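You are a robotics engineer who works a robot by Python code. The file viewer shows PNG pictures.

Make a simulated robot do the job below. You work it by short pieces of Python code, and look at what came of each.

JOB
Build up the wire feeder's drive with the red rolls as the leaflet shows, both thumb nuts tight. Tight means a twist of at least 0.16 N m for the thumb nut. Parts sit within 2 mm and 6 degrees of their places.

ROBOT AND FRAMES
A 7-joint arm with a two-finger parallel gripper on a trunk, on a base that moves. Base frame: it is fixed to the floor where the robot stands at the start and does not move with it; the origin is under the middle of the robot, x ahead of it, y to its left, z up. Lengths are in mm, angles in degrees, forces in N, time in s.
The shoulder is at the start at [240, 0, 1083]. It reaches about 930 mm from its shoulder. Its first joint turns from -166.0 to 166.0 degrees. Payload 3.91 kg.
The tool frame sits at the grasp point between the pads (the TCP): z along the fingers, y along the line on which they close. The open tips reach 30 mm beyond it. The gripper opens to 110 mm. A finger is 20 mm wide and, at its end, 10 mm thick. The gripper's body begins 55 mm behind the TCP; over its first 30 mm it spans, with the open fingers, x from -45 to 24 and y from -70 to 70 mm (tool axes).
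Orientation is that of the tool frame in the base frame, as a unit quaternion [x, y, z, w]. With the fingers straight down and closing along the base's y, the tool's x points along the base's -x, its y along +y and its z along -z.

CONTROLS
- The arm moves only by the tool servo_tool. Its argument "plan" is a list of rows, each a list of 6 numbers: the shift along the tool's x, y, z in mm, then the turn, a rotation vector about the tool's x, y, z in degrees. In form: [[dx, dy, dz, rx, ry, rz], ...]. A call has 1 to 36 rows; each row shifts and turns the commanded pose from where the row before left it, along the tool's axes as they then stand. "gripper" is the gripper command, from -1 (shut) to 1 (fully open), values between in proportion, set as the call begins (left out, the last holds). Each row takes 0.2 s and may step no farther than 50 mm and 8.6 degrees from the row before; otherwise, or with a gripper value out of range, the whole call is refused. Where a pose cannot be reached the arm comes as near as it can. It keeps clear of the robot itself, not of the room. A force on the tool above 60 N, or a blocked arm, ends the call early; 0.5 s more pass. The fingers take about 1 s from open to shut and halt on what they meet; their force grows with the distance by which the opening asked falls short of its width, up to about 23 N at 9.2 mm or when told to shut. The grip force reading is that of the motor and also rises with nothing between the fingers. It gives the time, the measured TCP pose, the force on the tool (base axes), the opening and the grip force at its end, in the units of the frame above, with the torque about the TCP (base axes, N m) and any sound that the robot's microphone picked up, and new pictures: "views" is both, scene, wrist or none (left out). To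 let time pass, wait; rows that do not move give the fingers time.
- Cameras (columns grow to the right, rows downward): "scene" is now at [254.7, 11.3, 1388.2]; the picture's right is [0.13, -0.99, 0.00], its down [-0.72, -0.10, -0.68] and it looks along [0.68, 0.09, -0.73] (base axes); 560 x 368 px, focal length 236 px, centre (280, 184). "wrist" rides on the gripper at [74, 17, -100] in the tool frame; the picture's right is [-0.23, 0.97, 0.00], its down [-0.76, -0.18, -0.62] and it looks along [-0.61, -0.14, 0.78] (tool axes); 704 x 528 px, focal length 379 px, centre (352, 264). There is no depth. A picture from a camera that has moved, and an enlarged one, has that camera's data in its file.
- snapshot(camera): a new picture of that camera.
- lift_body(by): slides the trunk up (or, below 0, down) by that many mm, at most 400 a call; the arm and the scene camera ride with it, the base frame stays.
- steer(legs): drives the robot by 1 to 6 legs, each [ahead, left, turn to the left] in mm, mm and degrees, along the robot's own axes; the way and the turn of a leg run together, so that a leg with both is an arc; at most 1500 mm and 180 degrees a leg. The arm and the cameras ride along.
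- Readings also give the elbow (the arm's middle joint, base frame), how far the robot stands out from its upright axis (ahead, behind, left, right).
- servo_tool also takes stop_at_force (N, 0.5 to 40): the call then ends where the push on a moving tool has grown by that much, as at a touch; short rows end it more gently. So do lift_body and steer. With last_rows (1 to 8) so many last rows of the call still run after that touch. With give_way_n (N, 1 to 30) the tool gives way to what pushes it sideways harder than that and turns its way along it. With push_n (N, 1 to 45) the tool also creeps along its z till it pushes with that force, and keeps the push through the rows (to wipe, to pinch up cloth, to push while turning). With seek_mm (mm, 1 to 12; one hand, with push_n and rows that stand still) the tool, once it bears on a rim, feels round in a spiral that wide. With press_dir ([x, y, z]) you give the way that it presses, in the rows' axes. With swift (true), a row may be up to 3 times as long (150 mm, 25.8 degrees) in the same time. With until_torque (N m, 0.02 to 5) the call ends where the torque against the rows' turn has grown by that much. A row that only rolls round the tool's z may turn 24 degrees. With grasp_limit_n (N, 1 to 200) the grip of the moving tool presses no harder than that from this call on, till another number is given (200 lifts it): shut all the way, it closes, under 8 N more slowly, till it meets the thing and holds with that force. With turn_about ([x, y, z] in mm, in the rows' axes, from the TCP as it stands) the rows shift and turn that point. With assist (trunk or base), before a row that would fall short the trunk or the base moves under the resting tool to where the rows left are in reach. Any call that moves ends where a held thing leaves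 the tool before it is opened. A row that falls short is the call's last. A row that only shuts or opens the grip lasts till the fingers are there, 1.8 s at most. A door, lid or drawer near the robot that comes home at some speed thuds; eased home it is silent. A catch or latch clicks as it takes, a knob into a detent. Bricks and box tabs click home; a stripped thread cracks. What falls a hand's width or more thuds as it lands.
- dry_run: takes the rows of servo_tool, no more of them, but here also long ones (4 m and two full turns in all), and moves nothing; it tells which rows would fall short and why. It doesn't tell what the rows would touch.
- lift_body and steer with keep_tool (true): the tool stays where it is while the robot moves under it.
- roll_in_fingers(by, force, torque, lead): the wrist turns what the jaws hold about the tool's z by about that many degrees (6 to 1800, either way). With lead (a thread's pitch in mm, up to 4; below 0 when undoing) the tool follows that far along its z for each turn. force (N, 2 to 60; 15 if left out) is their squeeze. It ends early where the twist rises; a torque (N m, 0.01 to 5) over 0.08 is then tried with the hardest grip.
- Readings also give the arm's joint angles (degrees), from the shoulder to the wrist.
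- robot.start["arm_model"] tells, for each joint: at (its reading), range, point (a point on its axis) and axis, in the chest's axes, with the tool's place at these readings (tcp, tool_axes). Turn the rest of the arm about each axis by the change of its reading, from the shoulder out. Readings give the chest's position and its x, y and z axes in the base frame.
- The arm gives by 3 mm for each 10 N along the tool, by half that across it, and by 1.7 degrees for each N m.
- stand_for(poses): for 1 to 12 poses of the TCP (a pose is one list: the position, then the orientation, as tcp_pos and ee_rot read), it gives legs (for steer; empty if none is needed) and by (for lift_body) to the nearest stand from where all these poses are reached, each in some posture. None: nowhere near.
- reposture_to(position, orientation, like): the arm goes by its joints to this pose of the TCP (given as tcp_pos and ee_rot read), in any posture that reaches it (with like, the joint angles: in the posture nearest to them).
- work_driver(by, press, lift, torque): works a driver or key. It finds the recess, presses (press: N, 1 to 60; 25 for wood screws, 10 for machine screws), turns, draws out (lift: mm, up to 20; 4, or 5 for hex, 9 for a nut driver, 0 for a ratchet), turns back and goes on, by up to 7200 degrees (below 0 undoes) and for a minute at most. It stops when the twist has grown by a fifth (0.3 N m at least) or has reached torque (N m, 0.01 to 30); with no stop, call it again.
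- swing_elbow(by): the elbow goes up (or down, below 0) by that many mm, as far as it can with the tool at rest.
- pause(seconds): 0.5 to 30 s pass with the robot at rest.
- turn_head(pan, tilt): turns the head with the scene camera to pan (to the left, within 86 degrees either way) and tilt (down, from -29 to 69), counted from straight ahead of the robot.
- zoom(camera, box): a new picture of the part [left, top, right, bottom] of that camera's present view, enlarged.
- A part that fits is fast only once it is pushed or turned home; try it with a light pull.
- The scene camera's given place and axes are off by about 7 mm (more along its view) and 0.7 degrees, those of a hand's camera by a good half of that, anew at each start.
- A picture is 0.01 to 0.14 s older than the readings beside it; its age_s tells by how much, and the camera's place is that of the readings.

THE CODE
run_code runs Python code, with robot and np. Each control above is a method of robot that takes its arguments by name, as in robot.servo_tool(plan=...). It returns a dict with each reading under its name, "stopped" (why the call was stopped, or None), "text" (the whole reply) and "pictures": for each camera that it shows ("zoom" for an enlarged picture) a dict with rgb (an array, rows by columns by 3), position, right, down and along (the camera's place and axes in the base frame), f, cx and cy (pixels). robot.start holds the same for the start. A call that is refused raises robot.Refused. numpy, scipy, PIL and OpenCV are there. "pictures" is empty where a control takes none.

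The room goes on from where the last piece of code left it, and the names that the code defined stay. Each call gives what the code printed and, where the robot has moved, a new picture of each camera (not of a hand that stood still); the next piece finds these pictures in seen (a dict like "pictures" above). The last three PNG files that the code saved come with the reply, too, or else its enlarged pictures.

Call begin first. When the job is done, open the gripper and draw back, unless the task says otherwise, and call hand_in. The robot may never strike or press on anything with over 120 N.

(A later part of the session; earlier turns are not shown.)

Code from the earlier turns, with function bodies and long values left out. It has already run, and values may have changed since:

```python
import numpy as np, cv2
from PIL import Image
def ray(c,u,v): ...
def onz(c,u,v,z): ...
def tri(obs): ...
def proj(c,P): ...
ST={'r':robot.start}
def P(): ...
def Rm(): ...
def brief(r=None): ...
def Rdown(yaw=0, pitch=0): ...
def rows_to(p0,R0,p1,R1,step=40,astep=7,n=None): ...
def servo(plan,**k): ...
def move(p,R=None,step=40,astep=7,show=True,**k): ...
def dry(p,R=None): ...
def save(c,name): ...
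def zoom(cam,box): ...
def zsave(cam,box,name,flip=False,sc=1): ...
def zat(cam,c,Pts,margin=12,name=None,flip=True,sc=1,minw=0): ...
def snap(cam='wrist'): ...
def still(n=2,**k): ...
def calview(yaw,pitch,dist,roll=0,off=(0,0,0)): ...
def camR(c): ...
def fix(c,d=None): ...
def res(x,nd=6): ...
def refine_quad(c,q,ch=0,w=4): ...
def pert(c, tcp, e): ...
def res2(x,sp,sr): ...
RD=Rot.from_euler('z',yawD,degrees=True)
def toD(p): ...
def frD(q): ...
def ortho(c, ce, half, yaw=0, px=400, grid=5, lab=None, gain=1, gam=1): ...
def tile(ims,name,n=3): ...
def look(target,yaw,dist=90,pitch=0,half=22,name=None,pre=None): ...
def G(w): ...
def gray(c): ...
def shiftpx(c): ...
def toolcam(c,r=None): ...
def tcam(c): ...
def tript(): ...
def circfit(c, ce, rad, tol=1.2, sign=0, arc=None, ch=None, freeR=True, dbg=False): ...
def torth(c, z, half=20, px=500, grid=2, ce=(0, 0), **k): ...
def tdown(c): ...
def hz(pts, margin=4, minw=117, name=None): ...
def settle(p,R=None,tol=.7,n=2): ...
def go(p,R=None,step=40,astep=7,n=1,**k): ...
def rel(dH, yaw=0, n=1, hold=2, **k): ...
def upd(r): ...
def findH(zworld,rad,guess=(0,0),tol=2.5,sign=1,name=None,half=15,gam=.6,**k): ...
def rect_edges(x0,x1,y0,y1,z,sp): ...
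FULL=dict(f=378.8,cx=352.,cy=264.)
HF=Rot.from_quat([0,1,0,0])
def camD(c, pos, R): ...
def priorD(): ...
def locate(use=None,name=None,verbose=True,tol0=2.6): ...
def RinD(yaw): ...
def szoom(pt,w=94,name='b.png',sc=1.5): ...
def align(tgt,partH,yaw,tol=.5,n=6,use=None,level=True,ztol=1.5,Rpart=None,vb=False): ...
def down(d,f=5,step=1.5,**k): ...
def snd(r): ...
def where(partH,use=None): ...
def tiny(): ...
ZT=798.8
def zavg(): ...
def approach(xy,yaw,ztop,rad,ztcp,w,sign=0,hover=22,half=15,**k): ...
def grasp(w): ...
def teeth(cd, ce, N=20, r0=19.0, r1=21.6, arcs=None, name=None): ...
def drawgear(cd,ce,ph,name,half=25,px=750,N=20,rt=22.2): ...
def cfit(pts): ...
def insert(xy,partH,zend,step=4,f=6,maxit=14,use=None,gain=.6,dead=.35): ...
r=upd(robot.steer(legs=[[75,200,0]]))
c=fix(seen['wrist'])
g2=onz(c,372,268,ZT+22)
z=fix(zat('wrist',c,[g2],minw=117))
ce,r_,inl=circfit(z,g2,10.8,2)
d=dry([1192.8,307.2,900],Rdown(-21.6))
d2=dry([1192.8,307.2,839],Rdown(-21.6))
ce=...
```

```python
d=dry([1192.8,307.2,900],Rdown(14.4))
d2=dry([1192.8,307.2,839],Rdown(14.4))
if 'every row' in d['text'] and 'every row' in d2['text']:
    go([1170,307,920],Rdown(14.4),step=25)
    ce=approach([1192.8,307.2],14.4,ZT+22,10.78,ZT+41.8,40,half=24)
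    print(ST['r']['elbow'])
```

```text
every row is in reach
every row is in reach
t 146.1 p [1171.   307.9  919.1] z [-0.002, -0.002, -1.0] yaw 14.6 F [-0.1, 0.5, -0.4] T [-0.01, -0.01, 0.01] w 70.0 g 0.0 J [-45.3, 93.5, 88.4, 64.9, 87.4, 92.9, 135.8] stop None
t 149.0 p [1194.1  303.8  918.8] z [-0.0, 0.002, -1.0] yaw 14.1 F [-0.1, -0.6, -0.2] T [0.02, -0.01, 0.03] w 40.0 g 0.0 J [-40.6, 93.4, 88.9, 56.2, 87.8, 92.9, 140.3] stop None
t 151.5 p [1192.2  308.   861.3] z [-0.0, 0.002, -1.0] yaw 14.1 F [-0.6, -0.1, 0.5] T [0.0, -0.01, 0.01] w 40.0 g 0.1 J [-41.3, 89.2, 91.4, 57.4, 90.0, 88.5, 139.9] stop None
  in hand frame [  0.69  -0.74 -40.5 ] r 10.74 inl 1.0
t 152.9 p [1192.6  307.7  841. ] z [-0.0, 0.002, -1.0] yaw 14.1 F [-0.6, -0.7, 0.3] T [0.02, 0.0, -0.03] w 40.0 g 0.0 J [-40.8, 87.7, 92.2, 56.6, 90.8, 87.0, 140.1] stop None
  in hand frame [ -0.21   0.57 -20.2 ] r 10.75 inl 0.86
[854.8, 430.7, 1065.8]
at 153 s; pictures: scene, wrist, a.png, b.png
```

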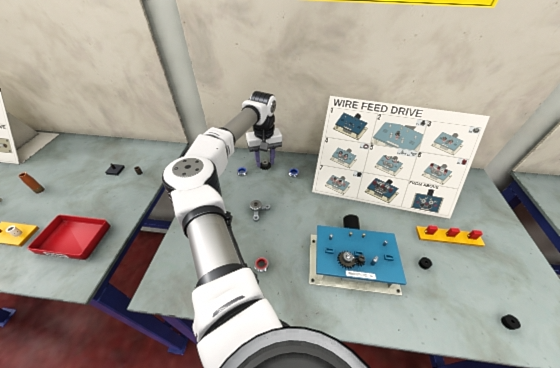

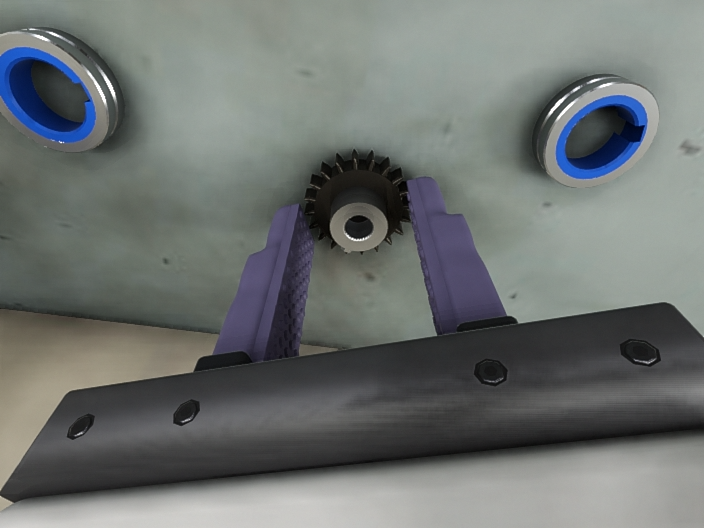

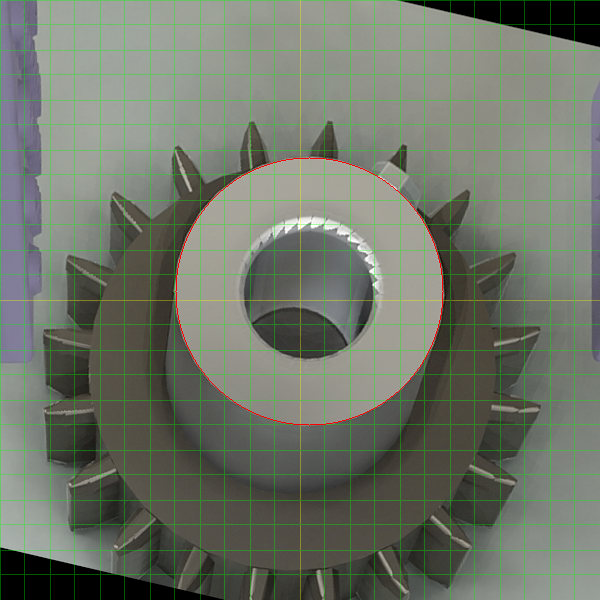

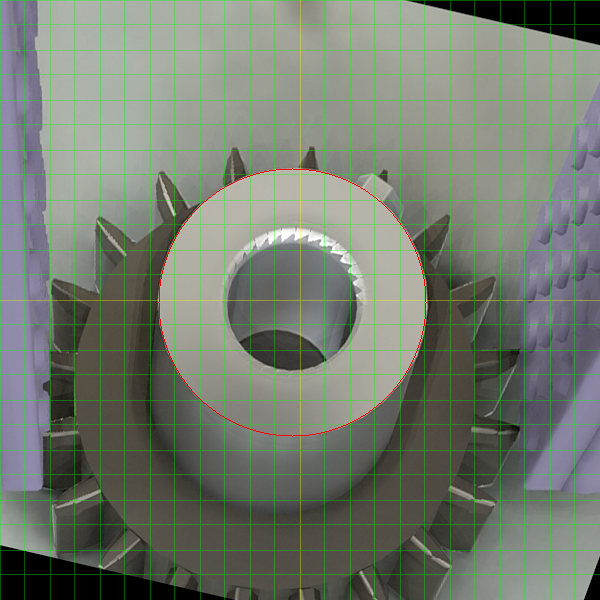

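```python
zg=grasp(21.6);gtop=ZT+22-zg
ce,r_,inl,c=findH(P()[2]+gtop,10.75,sign=0,half=26,arc=[(-25,55),(125,235)],tol=1.5)
gearH=ce-[0,0,22];print(gearH)
cg=hz([[0,0,-30]],minw=190)
drawgear(tdown(cg),ce-[0,0,12],9,'a.png')
```

```text
t 155.2 p [1192.6  307.8  840.9] z [-0.0, 0.002, -1.0] yaw 14.1 F [0.3, 0.2, 0.9] T [-0.01, 0.01, 0.0] w 20.9 g 23.6 J [-40.9, 87.7, 92.2, 56.6, 90.8, 86.9, 140.1] stop None
  z at grip [841.19 841.09 841.59 841.26 841.92]
t 157.1 p [1192.   305.3  860.2] z [-0.0, 0.002, -1.0] yaw 14.1 F [-0.2, 0.9, -1.1] T [-0.04, -0.02, 0.02] w 20.9 g 23.1 J [-41.2, 89.1, 91.6, 57.4, 90.0, 88.3, 139.8] stop None
  in hand frame [  0.06   0.18 -20.61] r 10.78 inl 0.81
[  0.06   0.18 -42.61]
at 157 s; pictures: scene, wrist, a.png
```

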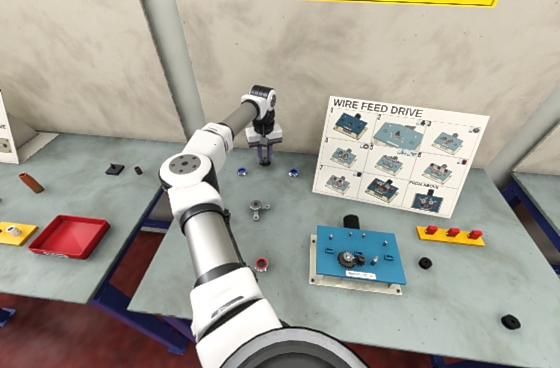

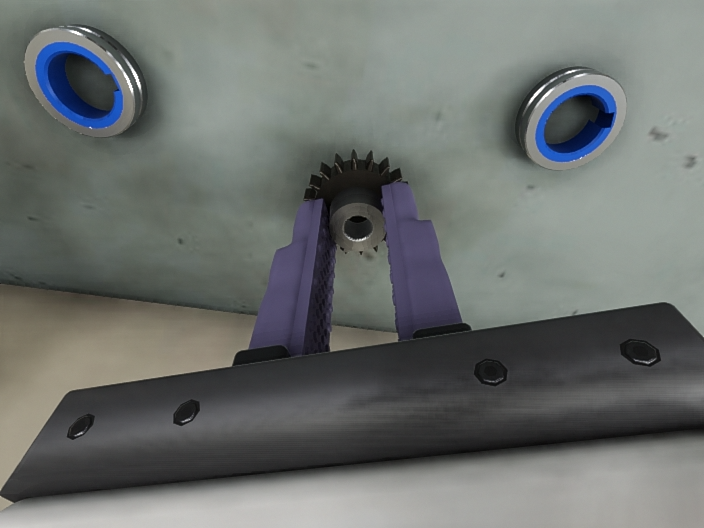

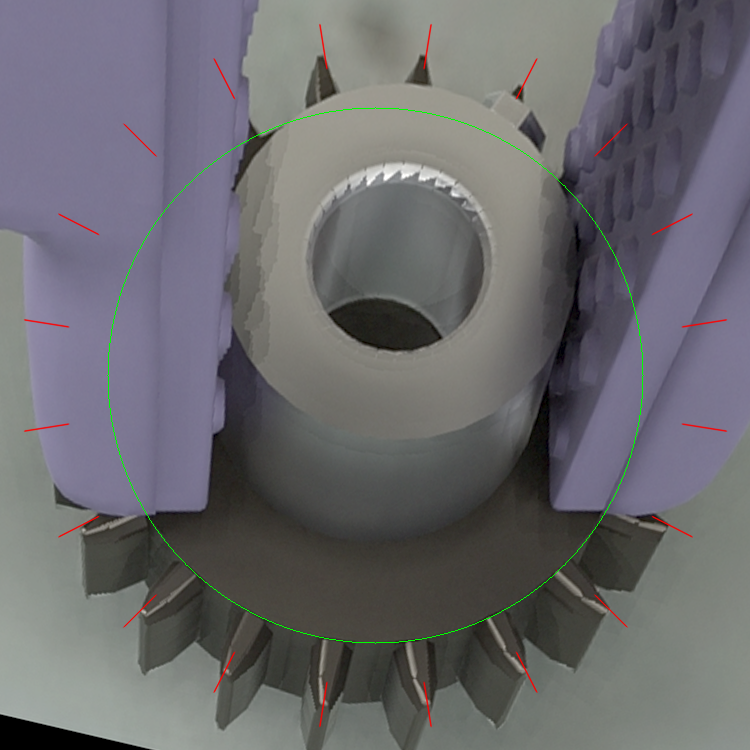

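```python
go([1170,305,950],step=25,n=0)
go([900,250,975],Rdown(0),step=35,n=0)
d=dry(frD([0,-30.5,100]),RinD(-54.5))
if 'every row' in d['text']:
    go(frD([0,-30.5,100]),RinD(-54.5),step=30)
    p,R=locate(name='a.png');print(ST['r']['elbow'])
```

```text
t 158.8 p [1170.   305.7  949. ] z [0.001, 0.004, -1.0] yaw 14.1 F [0.3, 0.3, -0.7] T [-0.03, -0.01, 0.01] w 20.9 g 23.1 J [-44.9, 96.0, 87.6, 64.4, 85.8, 94.7, 136.1] stop None
t 161.4 p [900.9 247.5 973.5] z [-0.0, 0.002, -1.0] yaw 0.2 F [-0.3, 0.0, -1.6] T [-0.03, 0.0, 0.0] w 20.9 g 23.4 J [-69.8, 96.7, 77.5, 126.6, 77.2, 96.1, 111.7] stop None
every row is in reach
t 165.0 p [779.1  52.7 959.7] z [-0.003, -0.001, -1.0] yaw -64.0 F [-0.4, 0.7, 0.0] T [-0.02, -0.04, -0.01] w 20.9 g 23.1 J [-36.4, 96.5, 78.0, 133.9, 76.9, 94.0, 135.4] stop None
  loc [ -1.69 -32.17  99.15] yaw -54.63 lean [0.18 0.12] corr [ 0.4   0.12  0.47 -0.06  0.03  0.07] {'label': 93, 'sM': 54} rms 0.04
[863.8, 403.1, 1131.1]
at 165 s; pictures: scene, wrist, a.png
```

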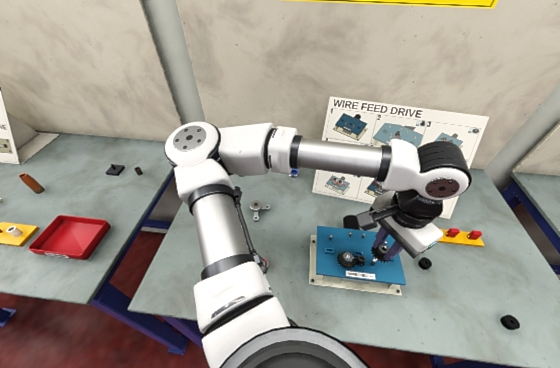

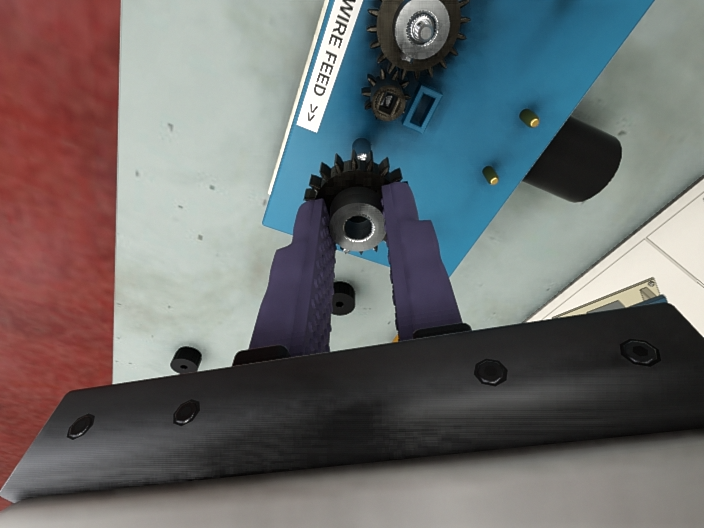

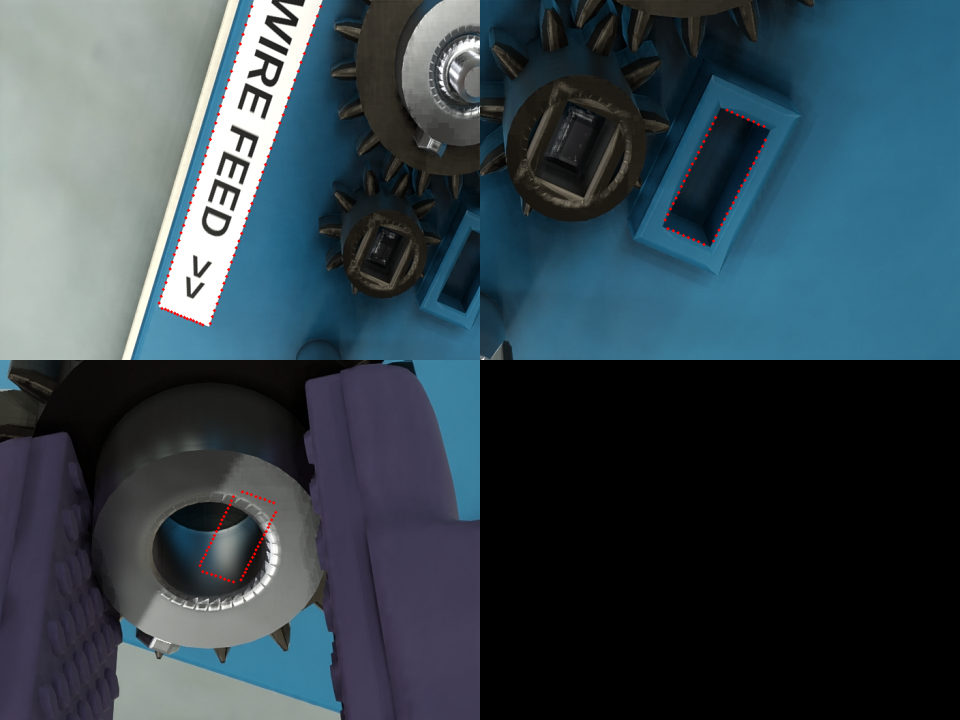

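```python
p,R,e=align([0,-30.47,37],gearH,-54.5,tol=1.0)
if np.linalg.norm(e[:2])<1.5:
    q=insert([0,-30.47],gearH,-1.5,maxit=16)
tiny()
```

```text
loc [ -1.68 -32.17  99.16] yaw -54.64 lean [0.19 0.13] corr [ 0.41  0.12  0.48 -0.07  0.04  0.07] {'label': 93, 'sM': 54} rms 0.05
  err [  1.64   1.74 -19.55] ang [ 0.23 -0.    0.14]
  err [1.23 0.57 1.1 ] ang [ 0.21 -0.2   0.1 ]
  err [ 0.23 -0.53  0.87] ang [ 0.38 -0.26  0.13]
  part [ -0.23 -29.94  36.12] yaw -54.6 F [-0.24  0.11 -0.9 ] 
  part [  0.06 -30.79  32.13] yaw -54.6 F [-0.13  0.24 -1.07] 
  part [  0.1  -30.73  28.11] yaw -54.6 F [-0.07  0.37 -0.88] 
  part [ -0.29 -30.85  24.32] yaw -54.6 F [-0.04 -0.18 -1.62] 
  part [ -0.1  -30.95  20.93] yaw -54.6 F [-0.09 -0.1  -0.9 ] 
  part [ -0.   -30.74  16.85] yaw -54.6 F [ 0.16  0.28 -1.02] 
  part [ -0.04 -30.85  12.8 ] yaw -54.6 F [ 0.09  0.14 -1.19] 
  part [  0.11 -30.56   9.26] yaw -54.6 F [-0.11 -1.35 -1.09] 
  part [  0.01 -30.57   5.08] yaw -54.6 F [ 0.25 -2.82 -0.17] 
  part [  0.03 -30.64   0.52] yaw -54.6 F [-0.09  0.1  -1.23] 
  part [ -0.   -30.55  -0.99] yaw -54.6 F [-0.08  0.49  0.  ] STOP
  part [ -0.   -30.55  -0.99] yaw -54.7 F [-0.02  0.37  5.4 ] 
  part [  0.02 -30.56  -1.03] yaw -54.7 F [-0.26  0.58 10.  ] 
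  part [  0.05 -30.62  -2.39] yaw -54.8 F [ 0.75  0.82 12.69]
at 185 s; pictures: scene, wrist, z.png
```

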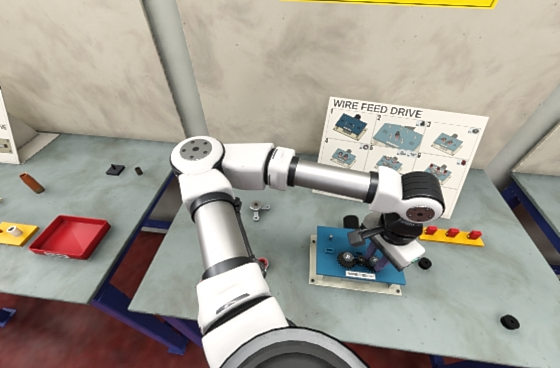

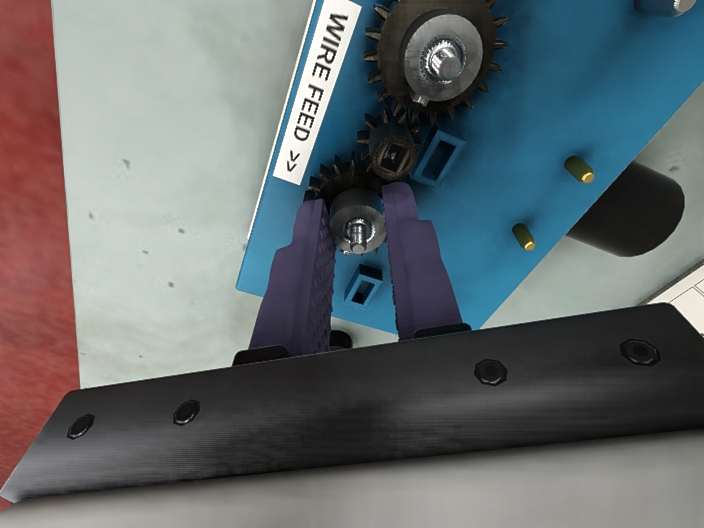

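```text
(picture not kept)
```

```python
def Fz(): 
    r=ST['r'];return np.array(r.get('mean force',r['contact_force']))
def ease(lim=2.5):
    for i in range(4):
        f=Fz()[2]
        if f<lim: break
        rel([0,0,max(.8,(f-1)*.25)])
    print('  eased',Fz())
ease()
servo([[0]*6]*3,gripper=G(28));brief()
rel([0,0,50],n=6);brief()
go(frD([-10,0,95]),RinD(0))
servo([[0]*6],gripper=G(70))
p,R=locate()
def dz(pts,p,R,margin=6,minw=117): 
    c=zat('wrist',camD(FULL,p,R),pts,margin,minw=minw);return camD(c,p,R)
ims=[]
for y in(30.47,-30.47):
    cd=dz([[0,y,15]],p,R,minw=130);print(circfit(cd,[0,y,22],10.78,1.5));ims.append(ortho(cd,[0,y,21],18,0,500,2,gam=.7))
tile(ims,'a.png',2)
cd=dz([[0,55,10],[0,-55,10]],p,R);Image.fromarray(ortho(cd,[0,0,10],56,0,1000,0,gam=.6)[250:800]).save('b.png')
```

```text
eased [ 0.09 -0.41  0.09]
t 188.2 p [781.5  53.5 902.2] z [0.002, -0.004, -1.0] yaw -64.1 F [0.3, 0.2, 0.1] T [0.01, 0.02, 0.0] w 27.9 g 0.1 J [-36.9, 92.8, 87.0, 135.5, 85.9, 90.0, 135.3] stop None
t 189.9 p [782.6  54.3 952.1] z [0.002, -0.004, -1.0] yaw -64.1 F [-0.5, -0.2, 1.2] T [-0.05, 0.03, 0.02] w 27.9 g 0.1 J [-36.9, 96.2, 79.2, 134.4, 78.1, 93.2, 135.6] stop None
t 193.1 p [777.3  85.4 956.2] z [-0.0, -0.002, -1.0] yaw -9.3 F [0.0, 0.6, 0.4] T [0.0, 0.0, 0.03] w 27.9 g 0.2 J [-43.5, 101.1, 79.4, 138.1, 74.8, 88.5, 84.0] stop None
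  loc [-9.42 -0.89 94.43] yaw -0.08 lean [0.16 0.21] corr [-0.26 -0.58 -0.75 -0.09  0.17 -0.1 ] {'label': 114, 'sM': 54, 'sL': 49} rms 0.06
(array([ 0.05, 30.58, 22.  ]), 10.7, 0.99)
(array([ -0.26, -30.16,  22.  ]), 10.71, 0.94)
at 194 s; pictures: scene, wrist, a.png, b.png
```

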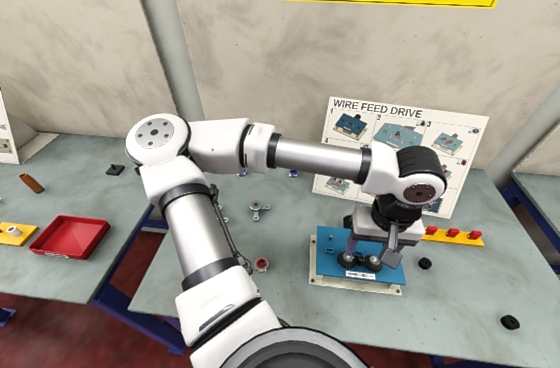

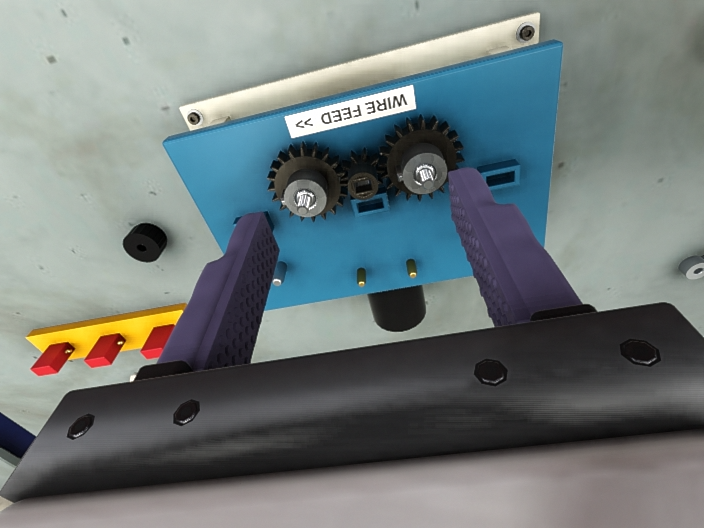

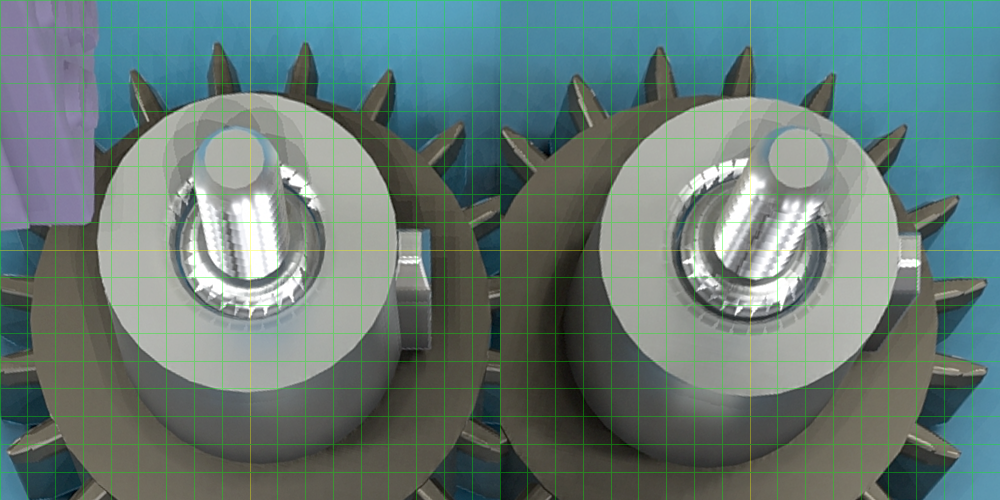

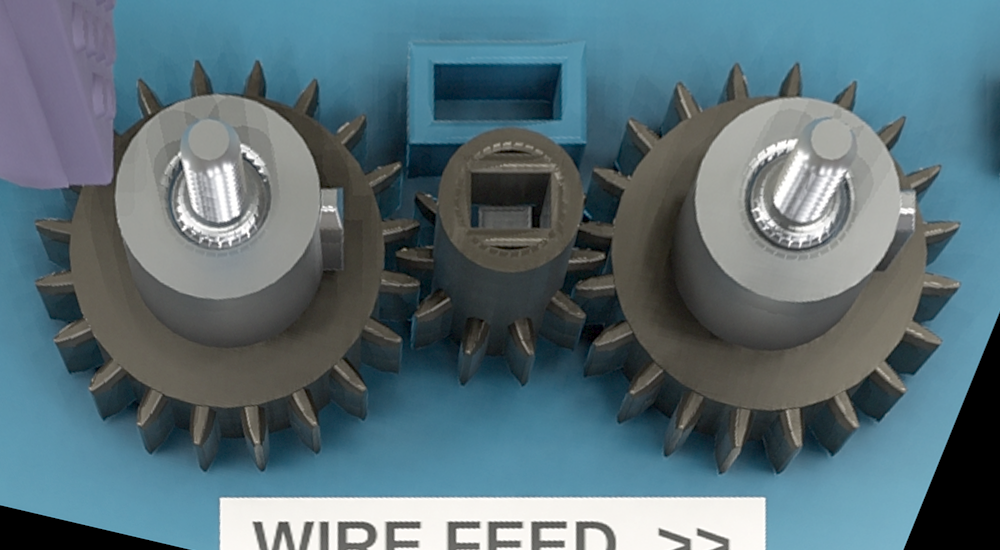

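```python
go([880,330,1000],Rdown(0),n=0)
r=upd(robot.steer(legs=[[-70,-185,0]]));brief();print(r['robot x, y, heading'],r['elbow'])
go([790,385,960],Rdown(20),n=0)
```

```text
t 196.5 p [ 877.8  330.2 1001.6] z [-0.004, 0.002, -1.0] yaw -0.1 F [-0.2, -1.0, -0.2] T [0.01, 0.02, 0.02] w 70.1 g 0.1 J [-84.2, 97.5, 72.8, 129.0, 73.1, 98.6, 123.0] stop None
t 198.4 p [ 773.8  159.4 1003. ] z [-0.002, 0.004, -1.0] yaw -0.2 F [0.3, -0.9, 1.1] T [0.01, -0.01, 0.0] w 70.1 g 0.1 J [-84.2, 97.5, 72.7, 129.0, 73.1, 98.6, 122.9] stop None
[193.3, 148.1, -10.2] [558.6, 440.1, 1143.3]
t 200.6 p [790.8 387.  958.9] z [-0.004, -0.003, -1.0] yaw 20.1 F [-0.2, 0.0, 0.0] T [0.01, -0.02, 0.0] w 70.1 g 0.1 J [-103.4, 94.8, 81.7, 110.9, 82.3, 96.2, 141.5] stop None
at 201 s; pictures: scene, wrist
```

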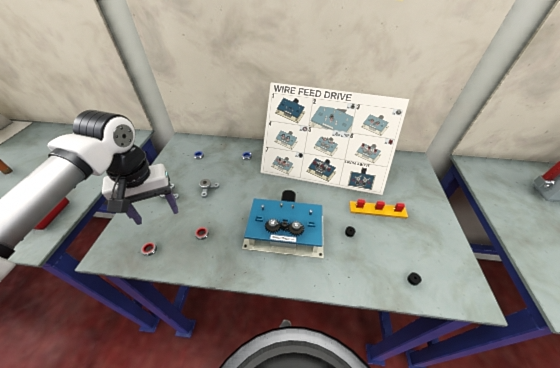

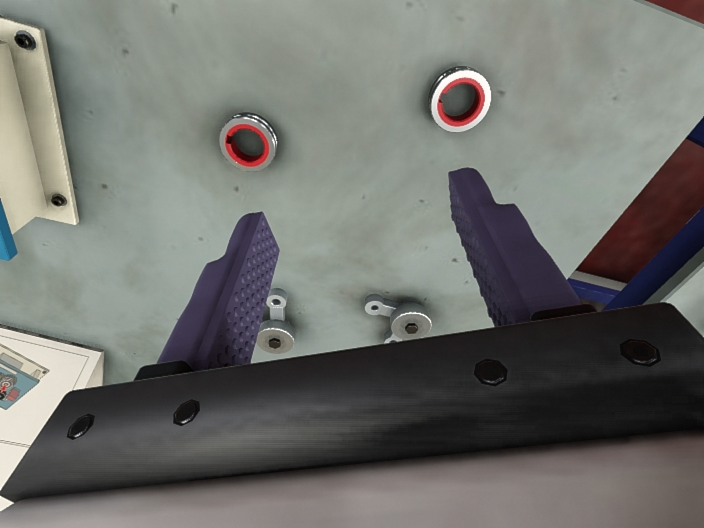

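```python
c=fix(seen['wrist']);ims=[];RL=[]
for u,v in((247,144),(460,101)):
    g=onz(c,u,v,ZT+12);z=fix(zat('wrist',c,[g],minw=117))
    ce,r_,inl=circfit(z,g,14.3,2.5,sign=-1,ch=[1,-1,0]);print(ce,r_,inl);RL.append((ce,z))
    ims.append(ortho(z,ce,24,0,520,4,gam=.8))
tile(ims,'a.png',2)
```

```text
[815.77 316.16 810.8 ] 14.6 1.0
[771.83 449.36 810.8 ] 14.59 1.0
at 201 s; pictures: a.png
```

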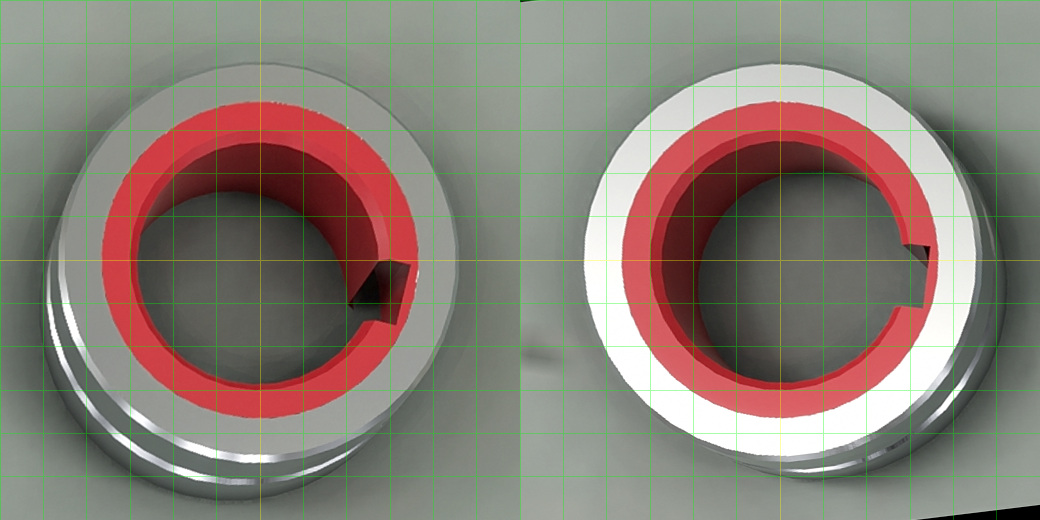

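```python
go([815.8,316.2,900],Rdown(76.5),n=0)
ce=approach([815.8,316.2],76.5,ZT+12,14.6,ZT+32.3,54,sign=-1,half=24,ch=[1,-1,0])
```

```text
t 203.3 p [815.5 314.7 899.3] z [0.002, 0.001, -1.0] yaw 76.2 F [-0.7, -0.8, 0.3] T [-0.02, 0.03, 0.0] w 70.1 g 0.0 J [-96.2, 93.6, 89.5, 115.8, 86.6, 88.9, 74.0] stop None
t 205.7 p [815.9 316.2 898.8] z [-0.001, 0.002, -1.0] yaw 76.6 F [-0.2, 0.6, -0.4] T [0.01, 0.01, 0.01] w 54.2 g 0.0 J [-96.5, 93.7, 89.4, 115.8, 86.5, 89.0, 73.9] stop None
t 207.5 p [816.1 315.8 853.1] z [-0.001, 0.002, -1.0] yaw 76.6 F [1.6, 0.3, 0.3] T [-0.04, -0.05, 0.02] w 54.2 g 0.1 J [-96.1, 90.7, 94.5, 115.7, 91.4, 85.7, 73.6] stop None
  in hand frame [ -0.88   0.21 -42.3 ] r 14.53 inl 1.0
t 208.9 p [815.5 315.1 831.3] z [-0.001, 0.002, -1.0] yaw 76.6 F [0.5, -0.3, 0.5] T [0.0, 0.01, -0.01] w 54.2 g 0.0 J [-96.0, 89.2, 97.1, 115.4, 93.8, 84.0, 73.5] stop None
  in hand frame [  0.43  -0.57 -20.5 ] r 14.7 inl 1.0
at 209 s; pictures: scene, wrist, a.png, b.png
```

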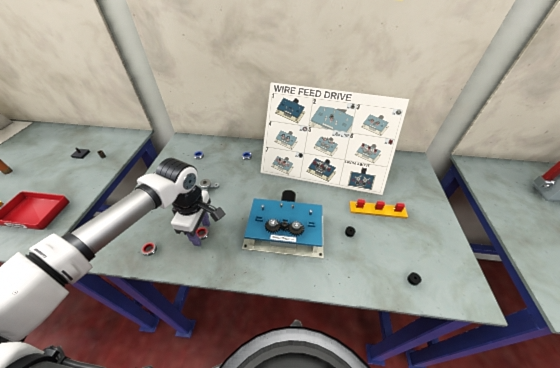

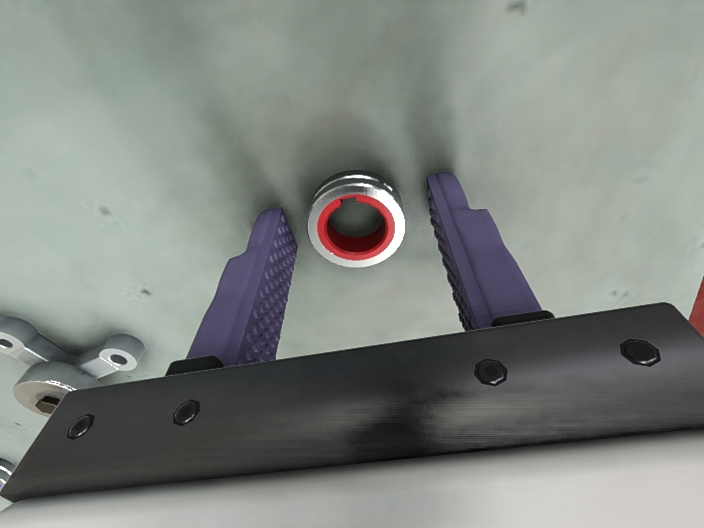

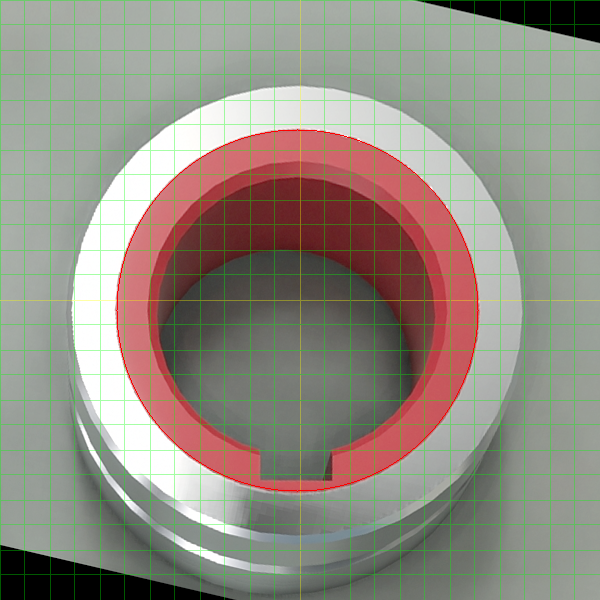

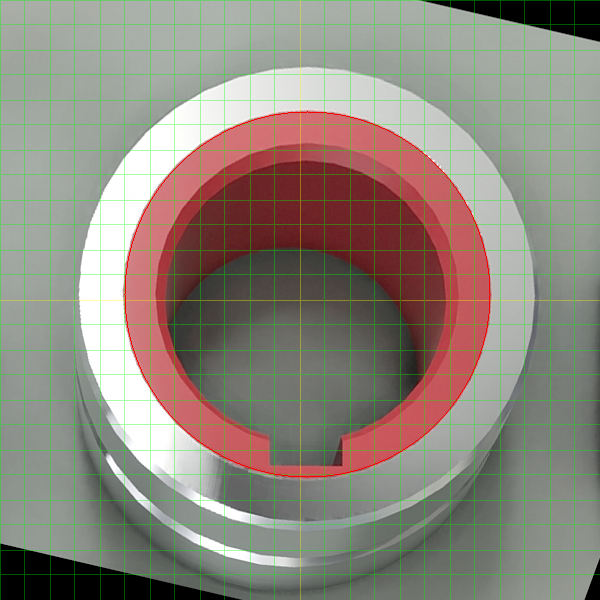

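```python
zg=grasp(36.6);rtop=ZT+12-zg
ce,r_,inl,c=findH(P()[2]+rtop,14.6,sign=-1,half=24,ch=[1,-1,0],tol=1.5,name='a.png')
print('depth from size',-(99.5-ce[2])*14.6/r_+99.5)
```

```text
t 211.1 p [815.6 315.1 831.4] z [-0.001, 0.002, -1.0] yaw 76.2 F [0.1, -0.1, 0.4] T [0.0, 0.02, 0.0] w 36.2 g 22.7 J [-95.9, 89.3, 97.1, 115.4, 93.8, 83.9, 74.0] stop None
  z at grip [831.08 831.55 831.72 832.85 832.45]
t 212.8 p [814.6 315.8 850.3] z [-0.001, 0.002, -1.0] yaw 76.2 F [0.2, -0.6, -0.3] T [0.01, 0.01, 0.01] w 36.2 g 22.8 J [-96.3, 90.7, 95.1, 116.0, 91.7, 85.2, 74.0] stop None
  in hand frame [  0.78   0.05 -21.13] r 14.77 inl 1.0
depth from size -19.741574907896208
at 213 s; pictures: scene, wrist, a.png
```

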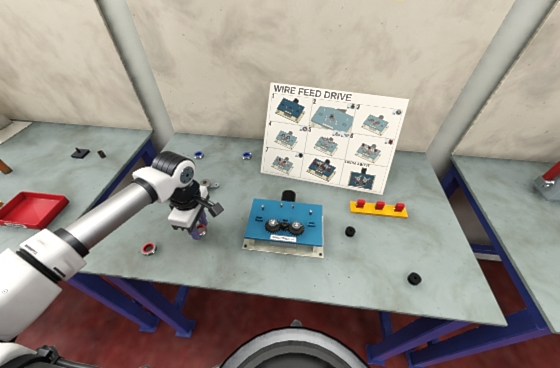

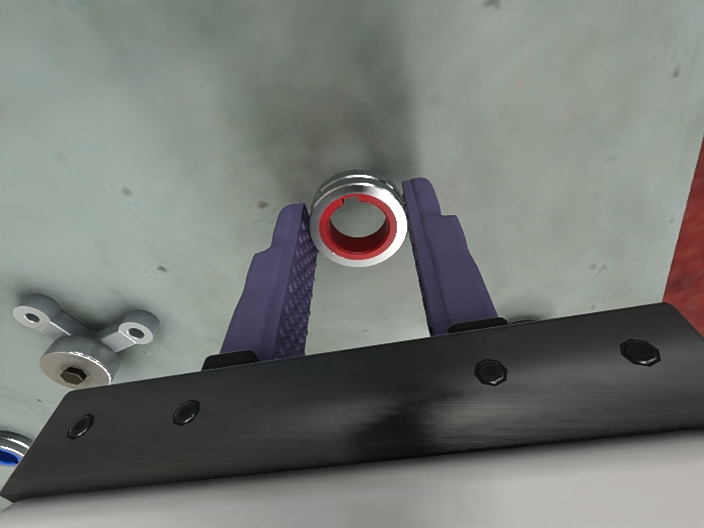

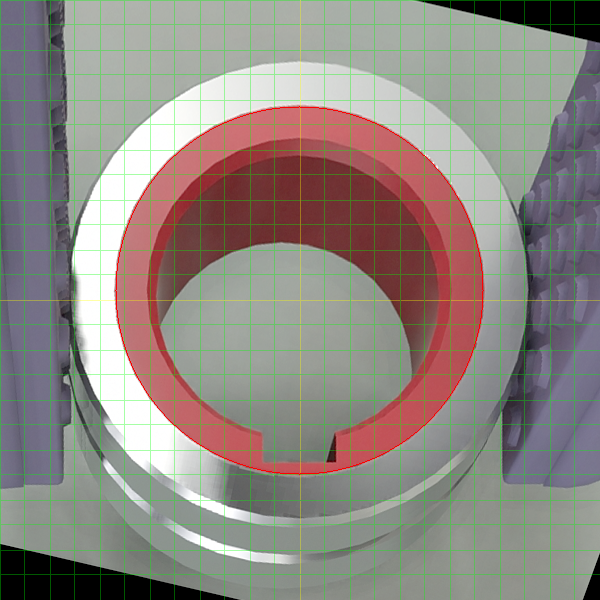

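```python
ce,r_,inl,c=findH(P()[2]-19.8,14.6,sign=-1,half=24,ch=[1,-1,0],tol=1.5)
rollH=ce-[0,0,12.8];print(rollH)
go([815,316,960],step=30,n=0)
go(frD([0,30.5,88]),RinD(90),step=30)
p,R,e=align([0,30.5,25],rollH,90,tol=.6)
c=hz([[0,0,-25]],minw=150,name='a.png')
```

```text
in hand frame [ -0.06   0.24 -19.8 ] r 14.61 inl 1.0
[ -0.06   0.24 -32.6 ]
t 214.6 p [814.8 315.8 960.5] z [-0.001, 0.002, -1.0] yaw 76.2 F [-0.7, -0.6, -1.5] T [0.0, 0.0, 0.06] w 36.2 g 23.2 J [-96.4, 97.7, 82.8, 114.6, 80.1, 93.3, 74.7] stop None
t 217.8 p [792.  114.4 949. ] z [-0.002, -0.001, -1.0] yaw 81.1 F [0.8, 0.0, 0.0] T [0.04, 0.0, -0.03] w 36.2 g 23.1 J [-77.5, 101.0, 83.5, 129.4, 77.3, 87.9, 36.5] stop None
  loc [ 0.09 31.49 88.2 ] yaw 90.26 lean [0.22 0.03] corr [-0.56  0.8   0.22  0.06  0.15 -0.13] {'label': 96, 'sM': 52, 'sL': 18} rms 0.06
  err [  0.27  -0.9  -30.6 ] ang [-0.22 -0.03 -0.26]
  err [ 1.31 -0.22  0.58] ang [-0.31 -0.13 -0.26]
  err [ 0.24 -0.37  0.75] ang [-0.29 -0.16 -0.27]
at 220 s; pictures: scene, wrist, a.png
```

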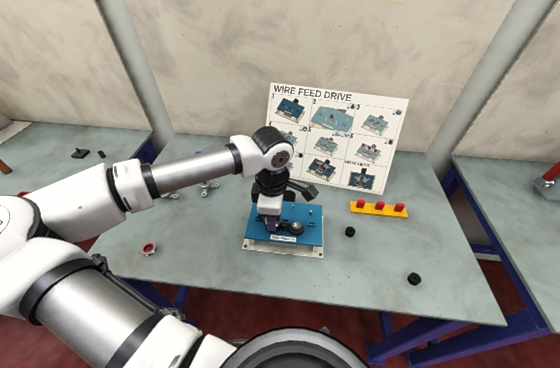

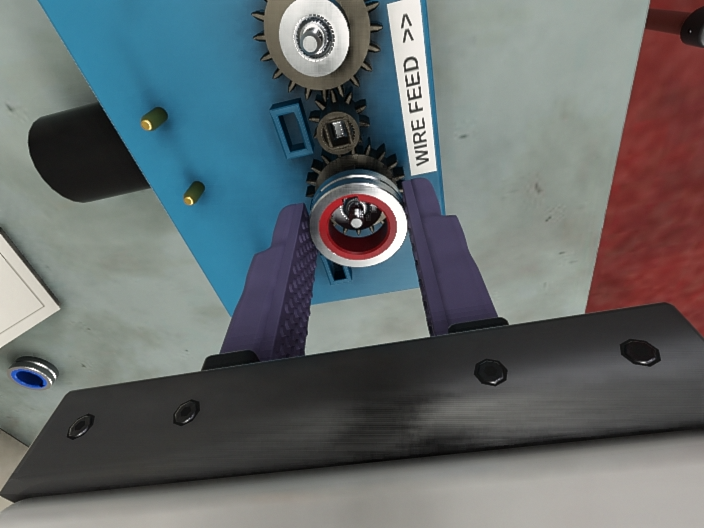

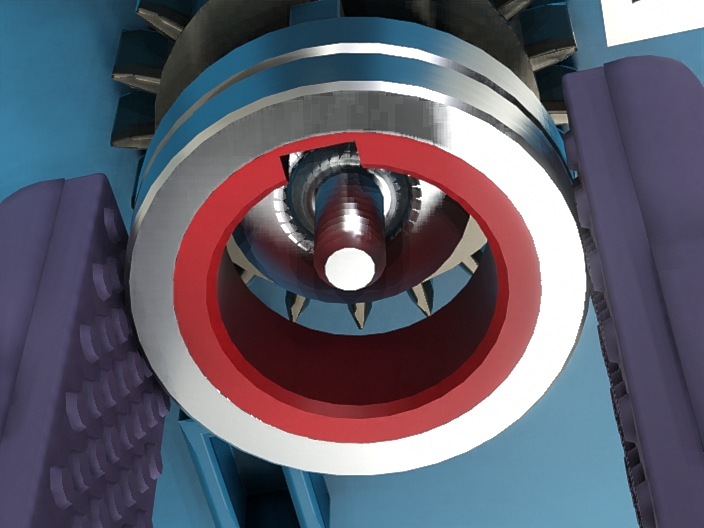

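```python
def insert(xy,partH,zend,step=4,f=5,maxit=14,use=None,gain=.6,dead=.35,fmax=5):
    stops=0;lastz=None
    for i in range(maxit):
        p,R=locate(use,verbose=False);q=p+R.apply(partH);e=np.array(xy)-q[:2]
        r=ST['r'];F=RD.inv().apply(Fz())
        print('  part',q,'yaw %.1f'%np.degrees(np.arctan2(*R.apply([1,0,0])[[1,0]])),'F',F,'T',r['ft_torque'],'STOP' if r['stopped'] else '')
        if q[2]<zend or F[2]>fmax: break
        if r['stopped'] and i>0:
            stops=stops+1 if lastz is not None and lastz-q[2]<.6 else 1
            if stops>=2: break
        lastz=q[2]
        d=np.r_[e*gain*(np.abs(e)>dead),0];dt=(R*HF).inv().apply(d)
        dz_=min(step,q[2]-zend+1.);n=int(np.ceil(dz_/1.2))
        rows=[[float(dt[0]),float(dt[1]),0,0,0,0]]+[[0,0,dz_/n,0,0,0]]*n+[[0]*6]*2
        r=servo(rows,stop_at_force=f)
        if 'sound' in r['text'] or 'click' in r['text']: snd(r)
    return q
q=insert([0,30.5],rollH,8.5)
c=hz([[0,0,-25]],minw=150,name='a.png')
```

```text
part [-0.24 30.87 24.25] yaw 90.3 F [ 0.07 -0.19 -0.44] T [0.0, 0.01, 0.01] 
  part [ 0.17 29.96 20.34] yaw 90.3 F [-0.11  0.08 -0.25] T [-0.02, -0.01, 0.0] 
  part [-0.69 29.86 16.67] yaw 90.2 F [-0.07  0.05 -0.64] T [0.03, 0.04, 0.03] 
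  part [ 0.27 30.96 13.62] yaw 90.3 F [ 0.14  0.21 -0.43] T [-0.01, -0.02, -0.01] 
  part [ 0.4  30.83  9.5 ] yaw 90.2 F [-0.56 -0.06 -0.27] T [0.01, -0.02, 0.05] 
  part [ 0.42 30.91  8.9 ] yaw 90.3 F [ 0.29 -0.56  0.6 ] T [0.0, -0.01, -0.02] STOP
  part [ 0.41 30.9   8.9 ] yaw 90.3 F [ 0.37 -0.18  2.7 ] T [0.06, 0.02, 0.01] 
  part [ 0.05 30.85  8.88] yaw 90.2 F [-0.15  0.17  4.58] T [0.03, 0.05, 0.04] 
  part [ 0.06 30.84  8.87] yaw 90.2 F [-0.17  0.21  8.28] T [0.03, 0.07, 0.0]
at 232 s; pictures: scene, wrist, a.png
```

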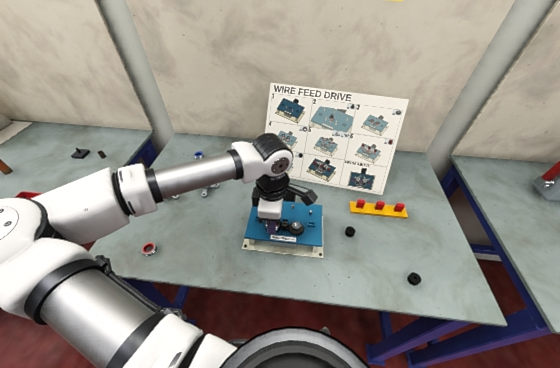

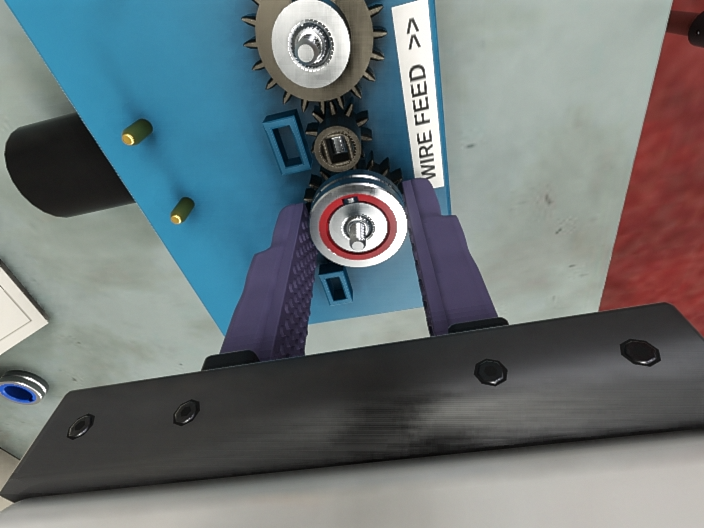

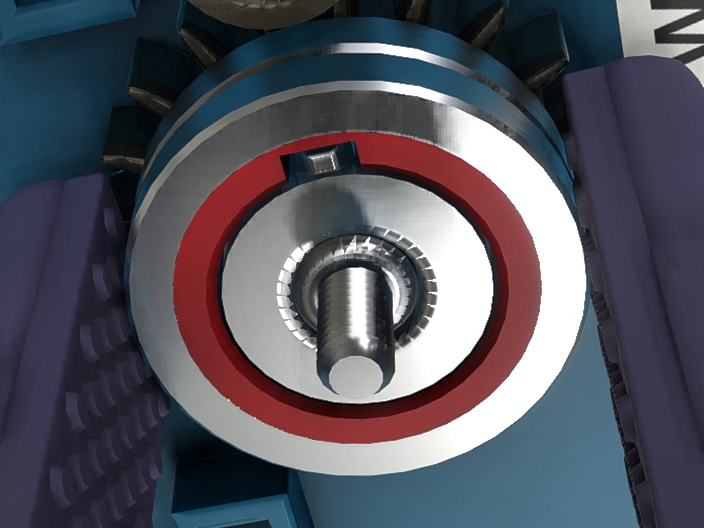

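```python
ease()
servo([[0]*6]*3,gripper=G(45));brief()
rel([0,0,55],n=5);brief()
go([771.8,449.4,950],Rdown(83.4),n=0)
ce=approach([771.8,449.4],83.4,ZT+12.8,14.6,ZT+32.3,54,sign=-1,half=24,ch=[1,-1,0]);print(ST['r']['elbow'])
```

```text
eased [-0.36  0.2  -0.1 ]
t 234.6 p [793.8 114.2 904.5] z [-0.002, -0.001, -1.0] yaw 81.1 F [0.5, -0.2, -0.5] T [-0.01, 0.02, 0.01] w 45.1 g 0.1 J [-76.7, 98.3, 90.1, 130.2, 83.7, 84.5, 35.6] stop None
t 236.1 p [790.7 113.8 958.3] z [-0.002, -0.001, -1.0] yaw 81.1 F [-0.3, 0.0, 0.1] T [0.04, -0.02, -0.02] w 45.1 g 0.1 J [-77.5, 101.9, 82.3, 129.1, 75.9, 88.3, 36.6] stop None
t 238.8 p [770.7 450.3 949.7] z [0.003, -0.0, -1.0] yaw 83.4 F [-0.1, 0.8, 0.4] T [-0.01, -0.02, -0.03] w 45.1 g 0.0 J [-108.4, 96.2, 84.6, 105.8, 82.7, 93.3, 88.7] stop None
t 241.3 p [772.  450.5 948.8] z [-0.006, 0.0, -1.0] yaw 83.4 F [-0.2, -0.2, 0.5] T [0.01, -0.01, -0.02] w 54.4 g 0.0 J [-108.0, 96.3, 84.9, 105.5, 82.6, 93.6, 88.5] stop None
t 244.4 p [772.2 449.9 853.8] z [0.001, 0.001, -1.0] yaw 83.4 F [0.9, 0.1, -0.1] T [-0.01, 0.02, 0.0] w 54.4 g 0.1 J [-108.1, 90.1, 93.1, 106.8, 90.9, 86.9, 87.8] stop None
  in hand frame [  0.28   0.26 -42.2 ] r 14.58 inl 1.0
t 245.9 p [773.7 448.6 831.1] z [0.001, 0.001, -1.0] yaw 83.4 F [-0.3, 0.0, 0.7] T [0.0, -0.03, -0.04] w 54.4 g 0.1 J [-107.8, 88.5, 95.4, 106.2, 93.0, 85.2, 87.9] stop None
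  in hand frame [ -0.     1.13 -19.5 ] r 14.66 inl 1.0
  in hand frame [ -0.33   0.15 -18.9 ] r 14.59 inl 1.0
[410.4, 470.3, 1067.3]
at 247 s; pictures: scene, wrist, a.png, b.png
```

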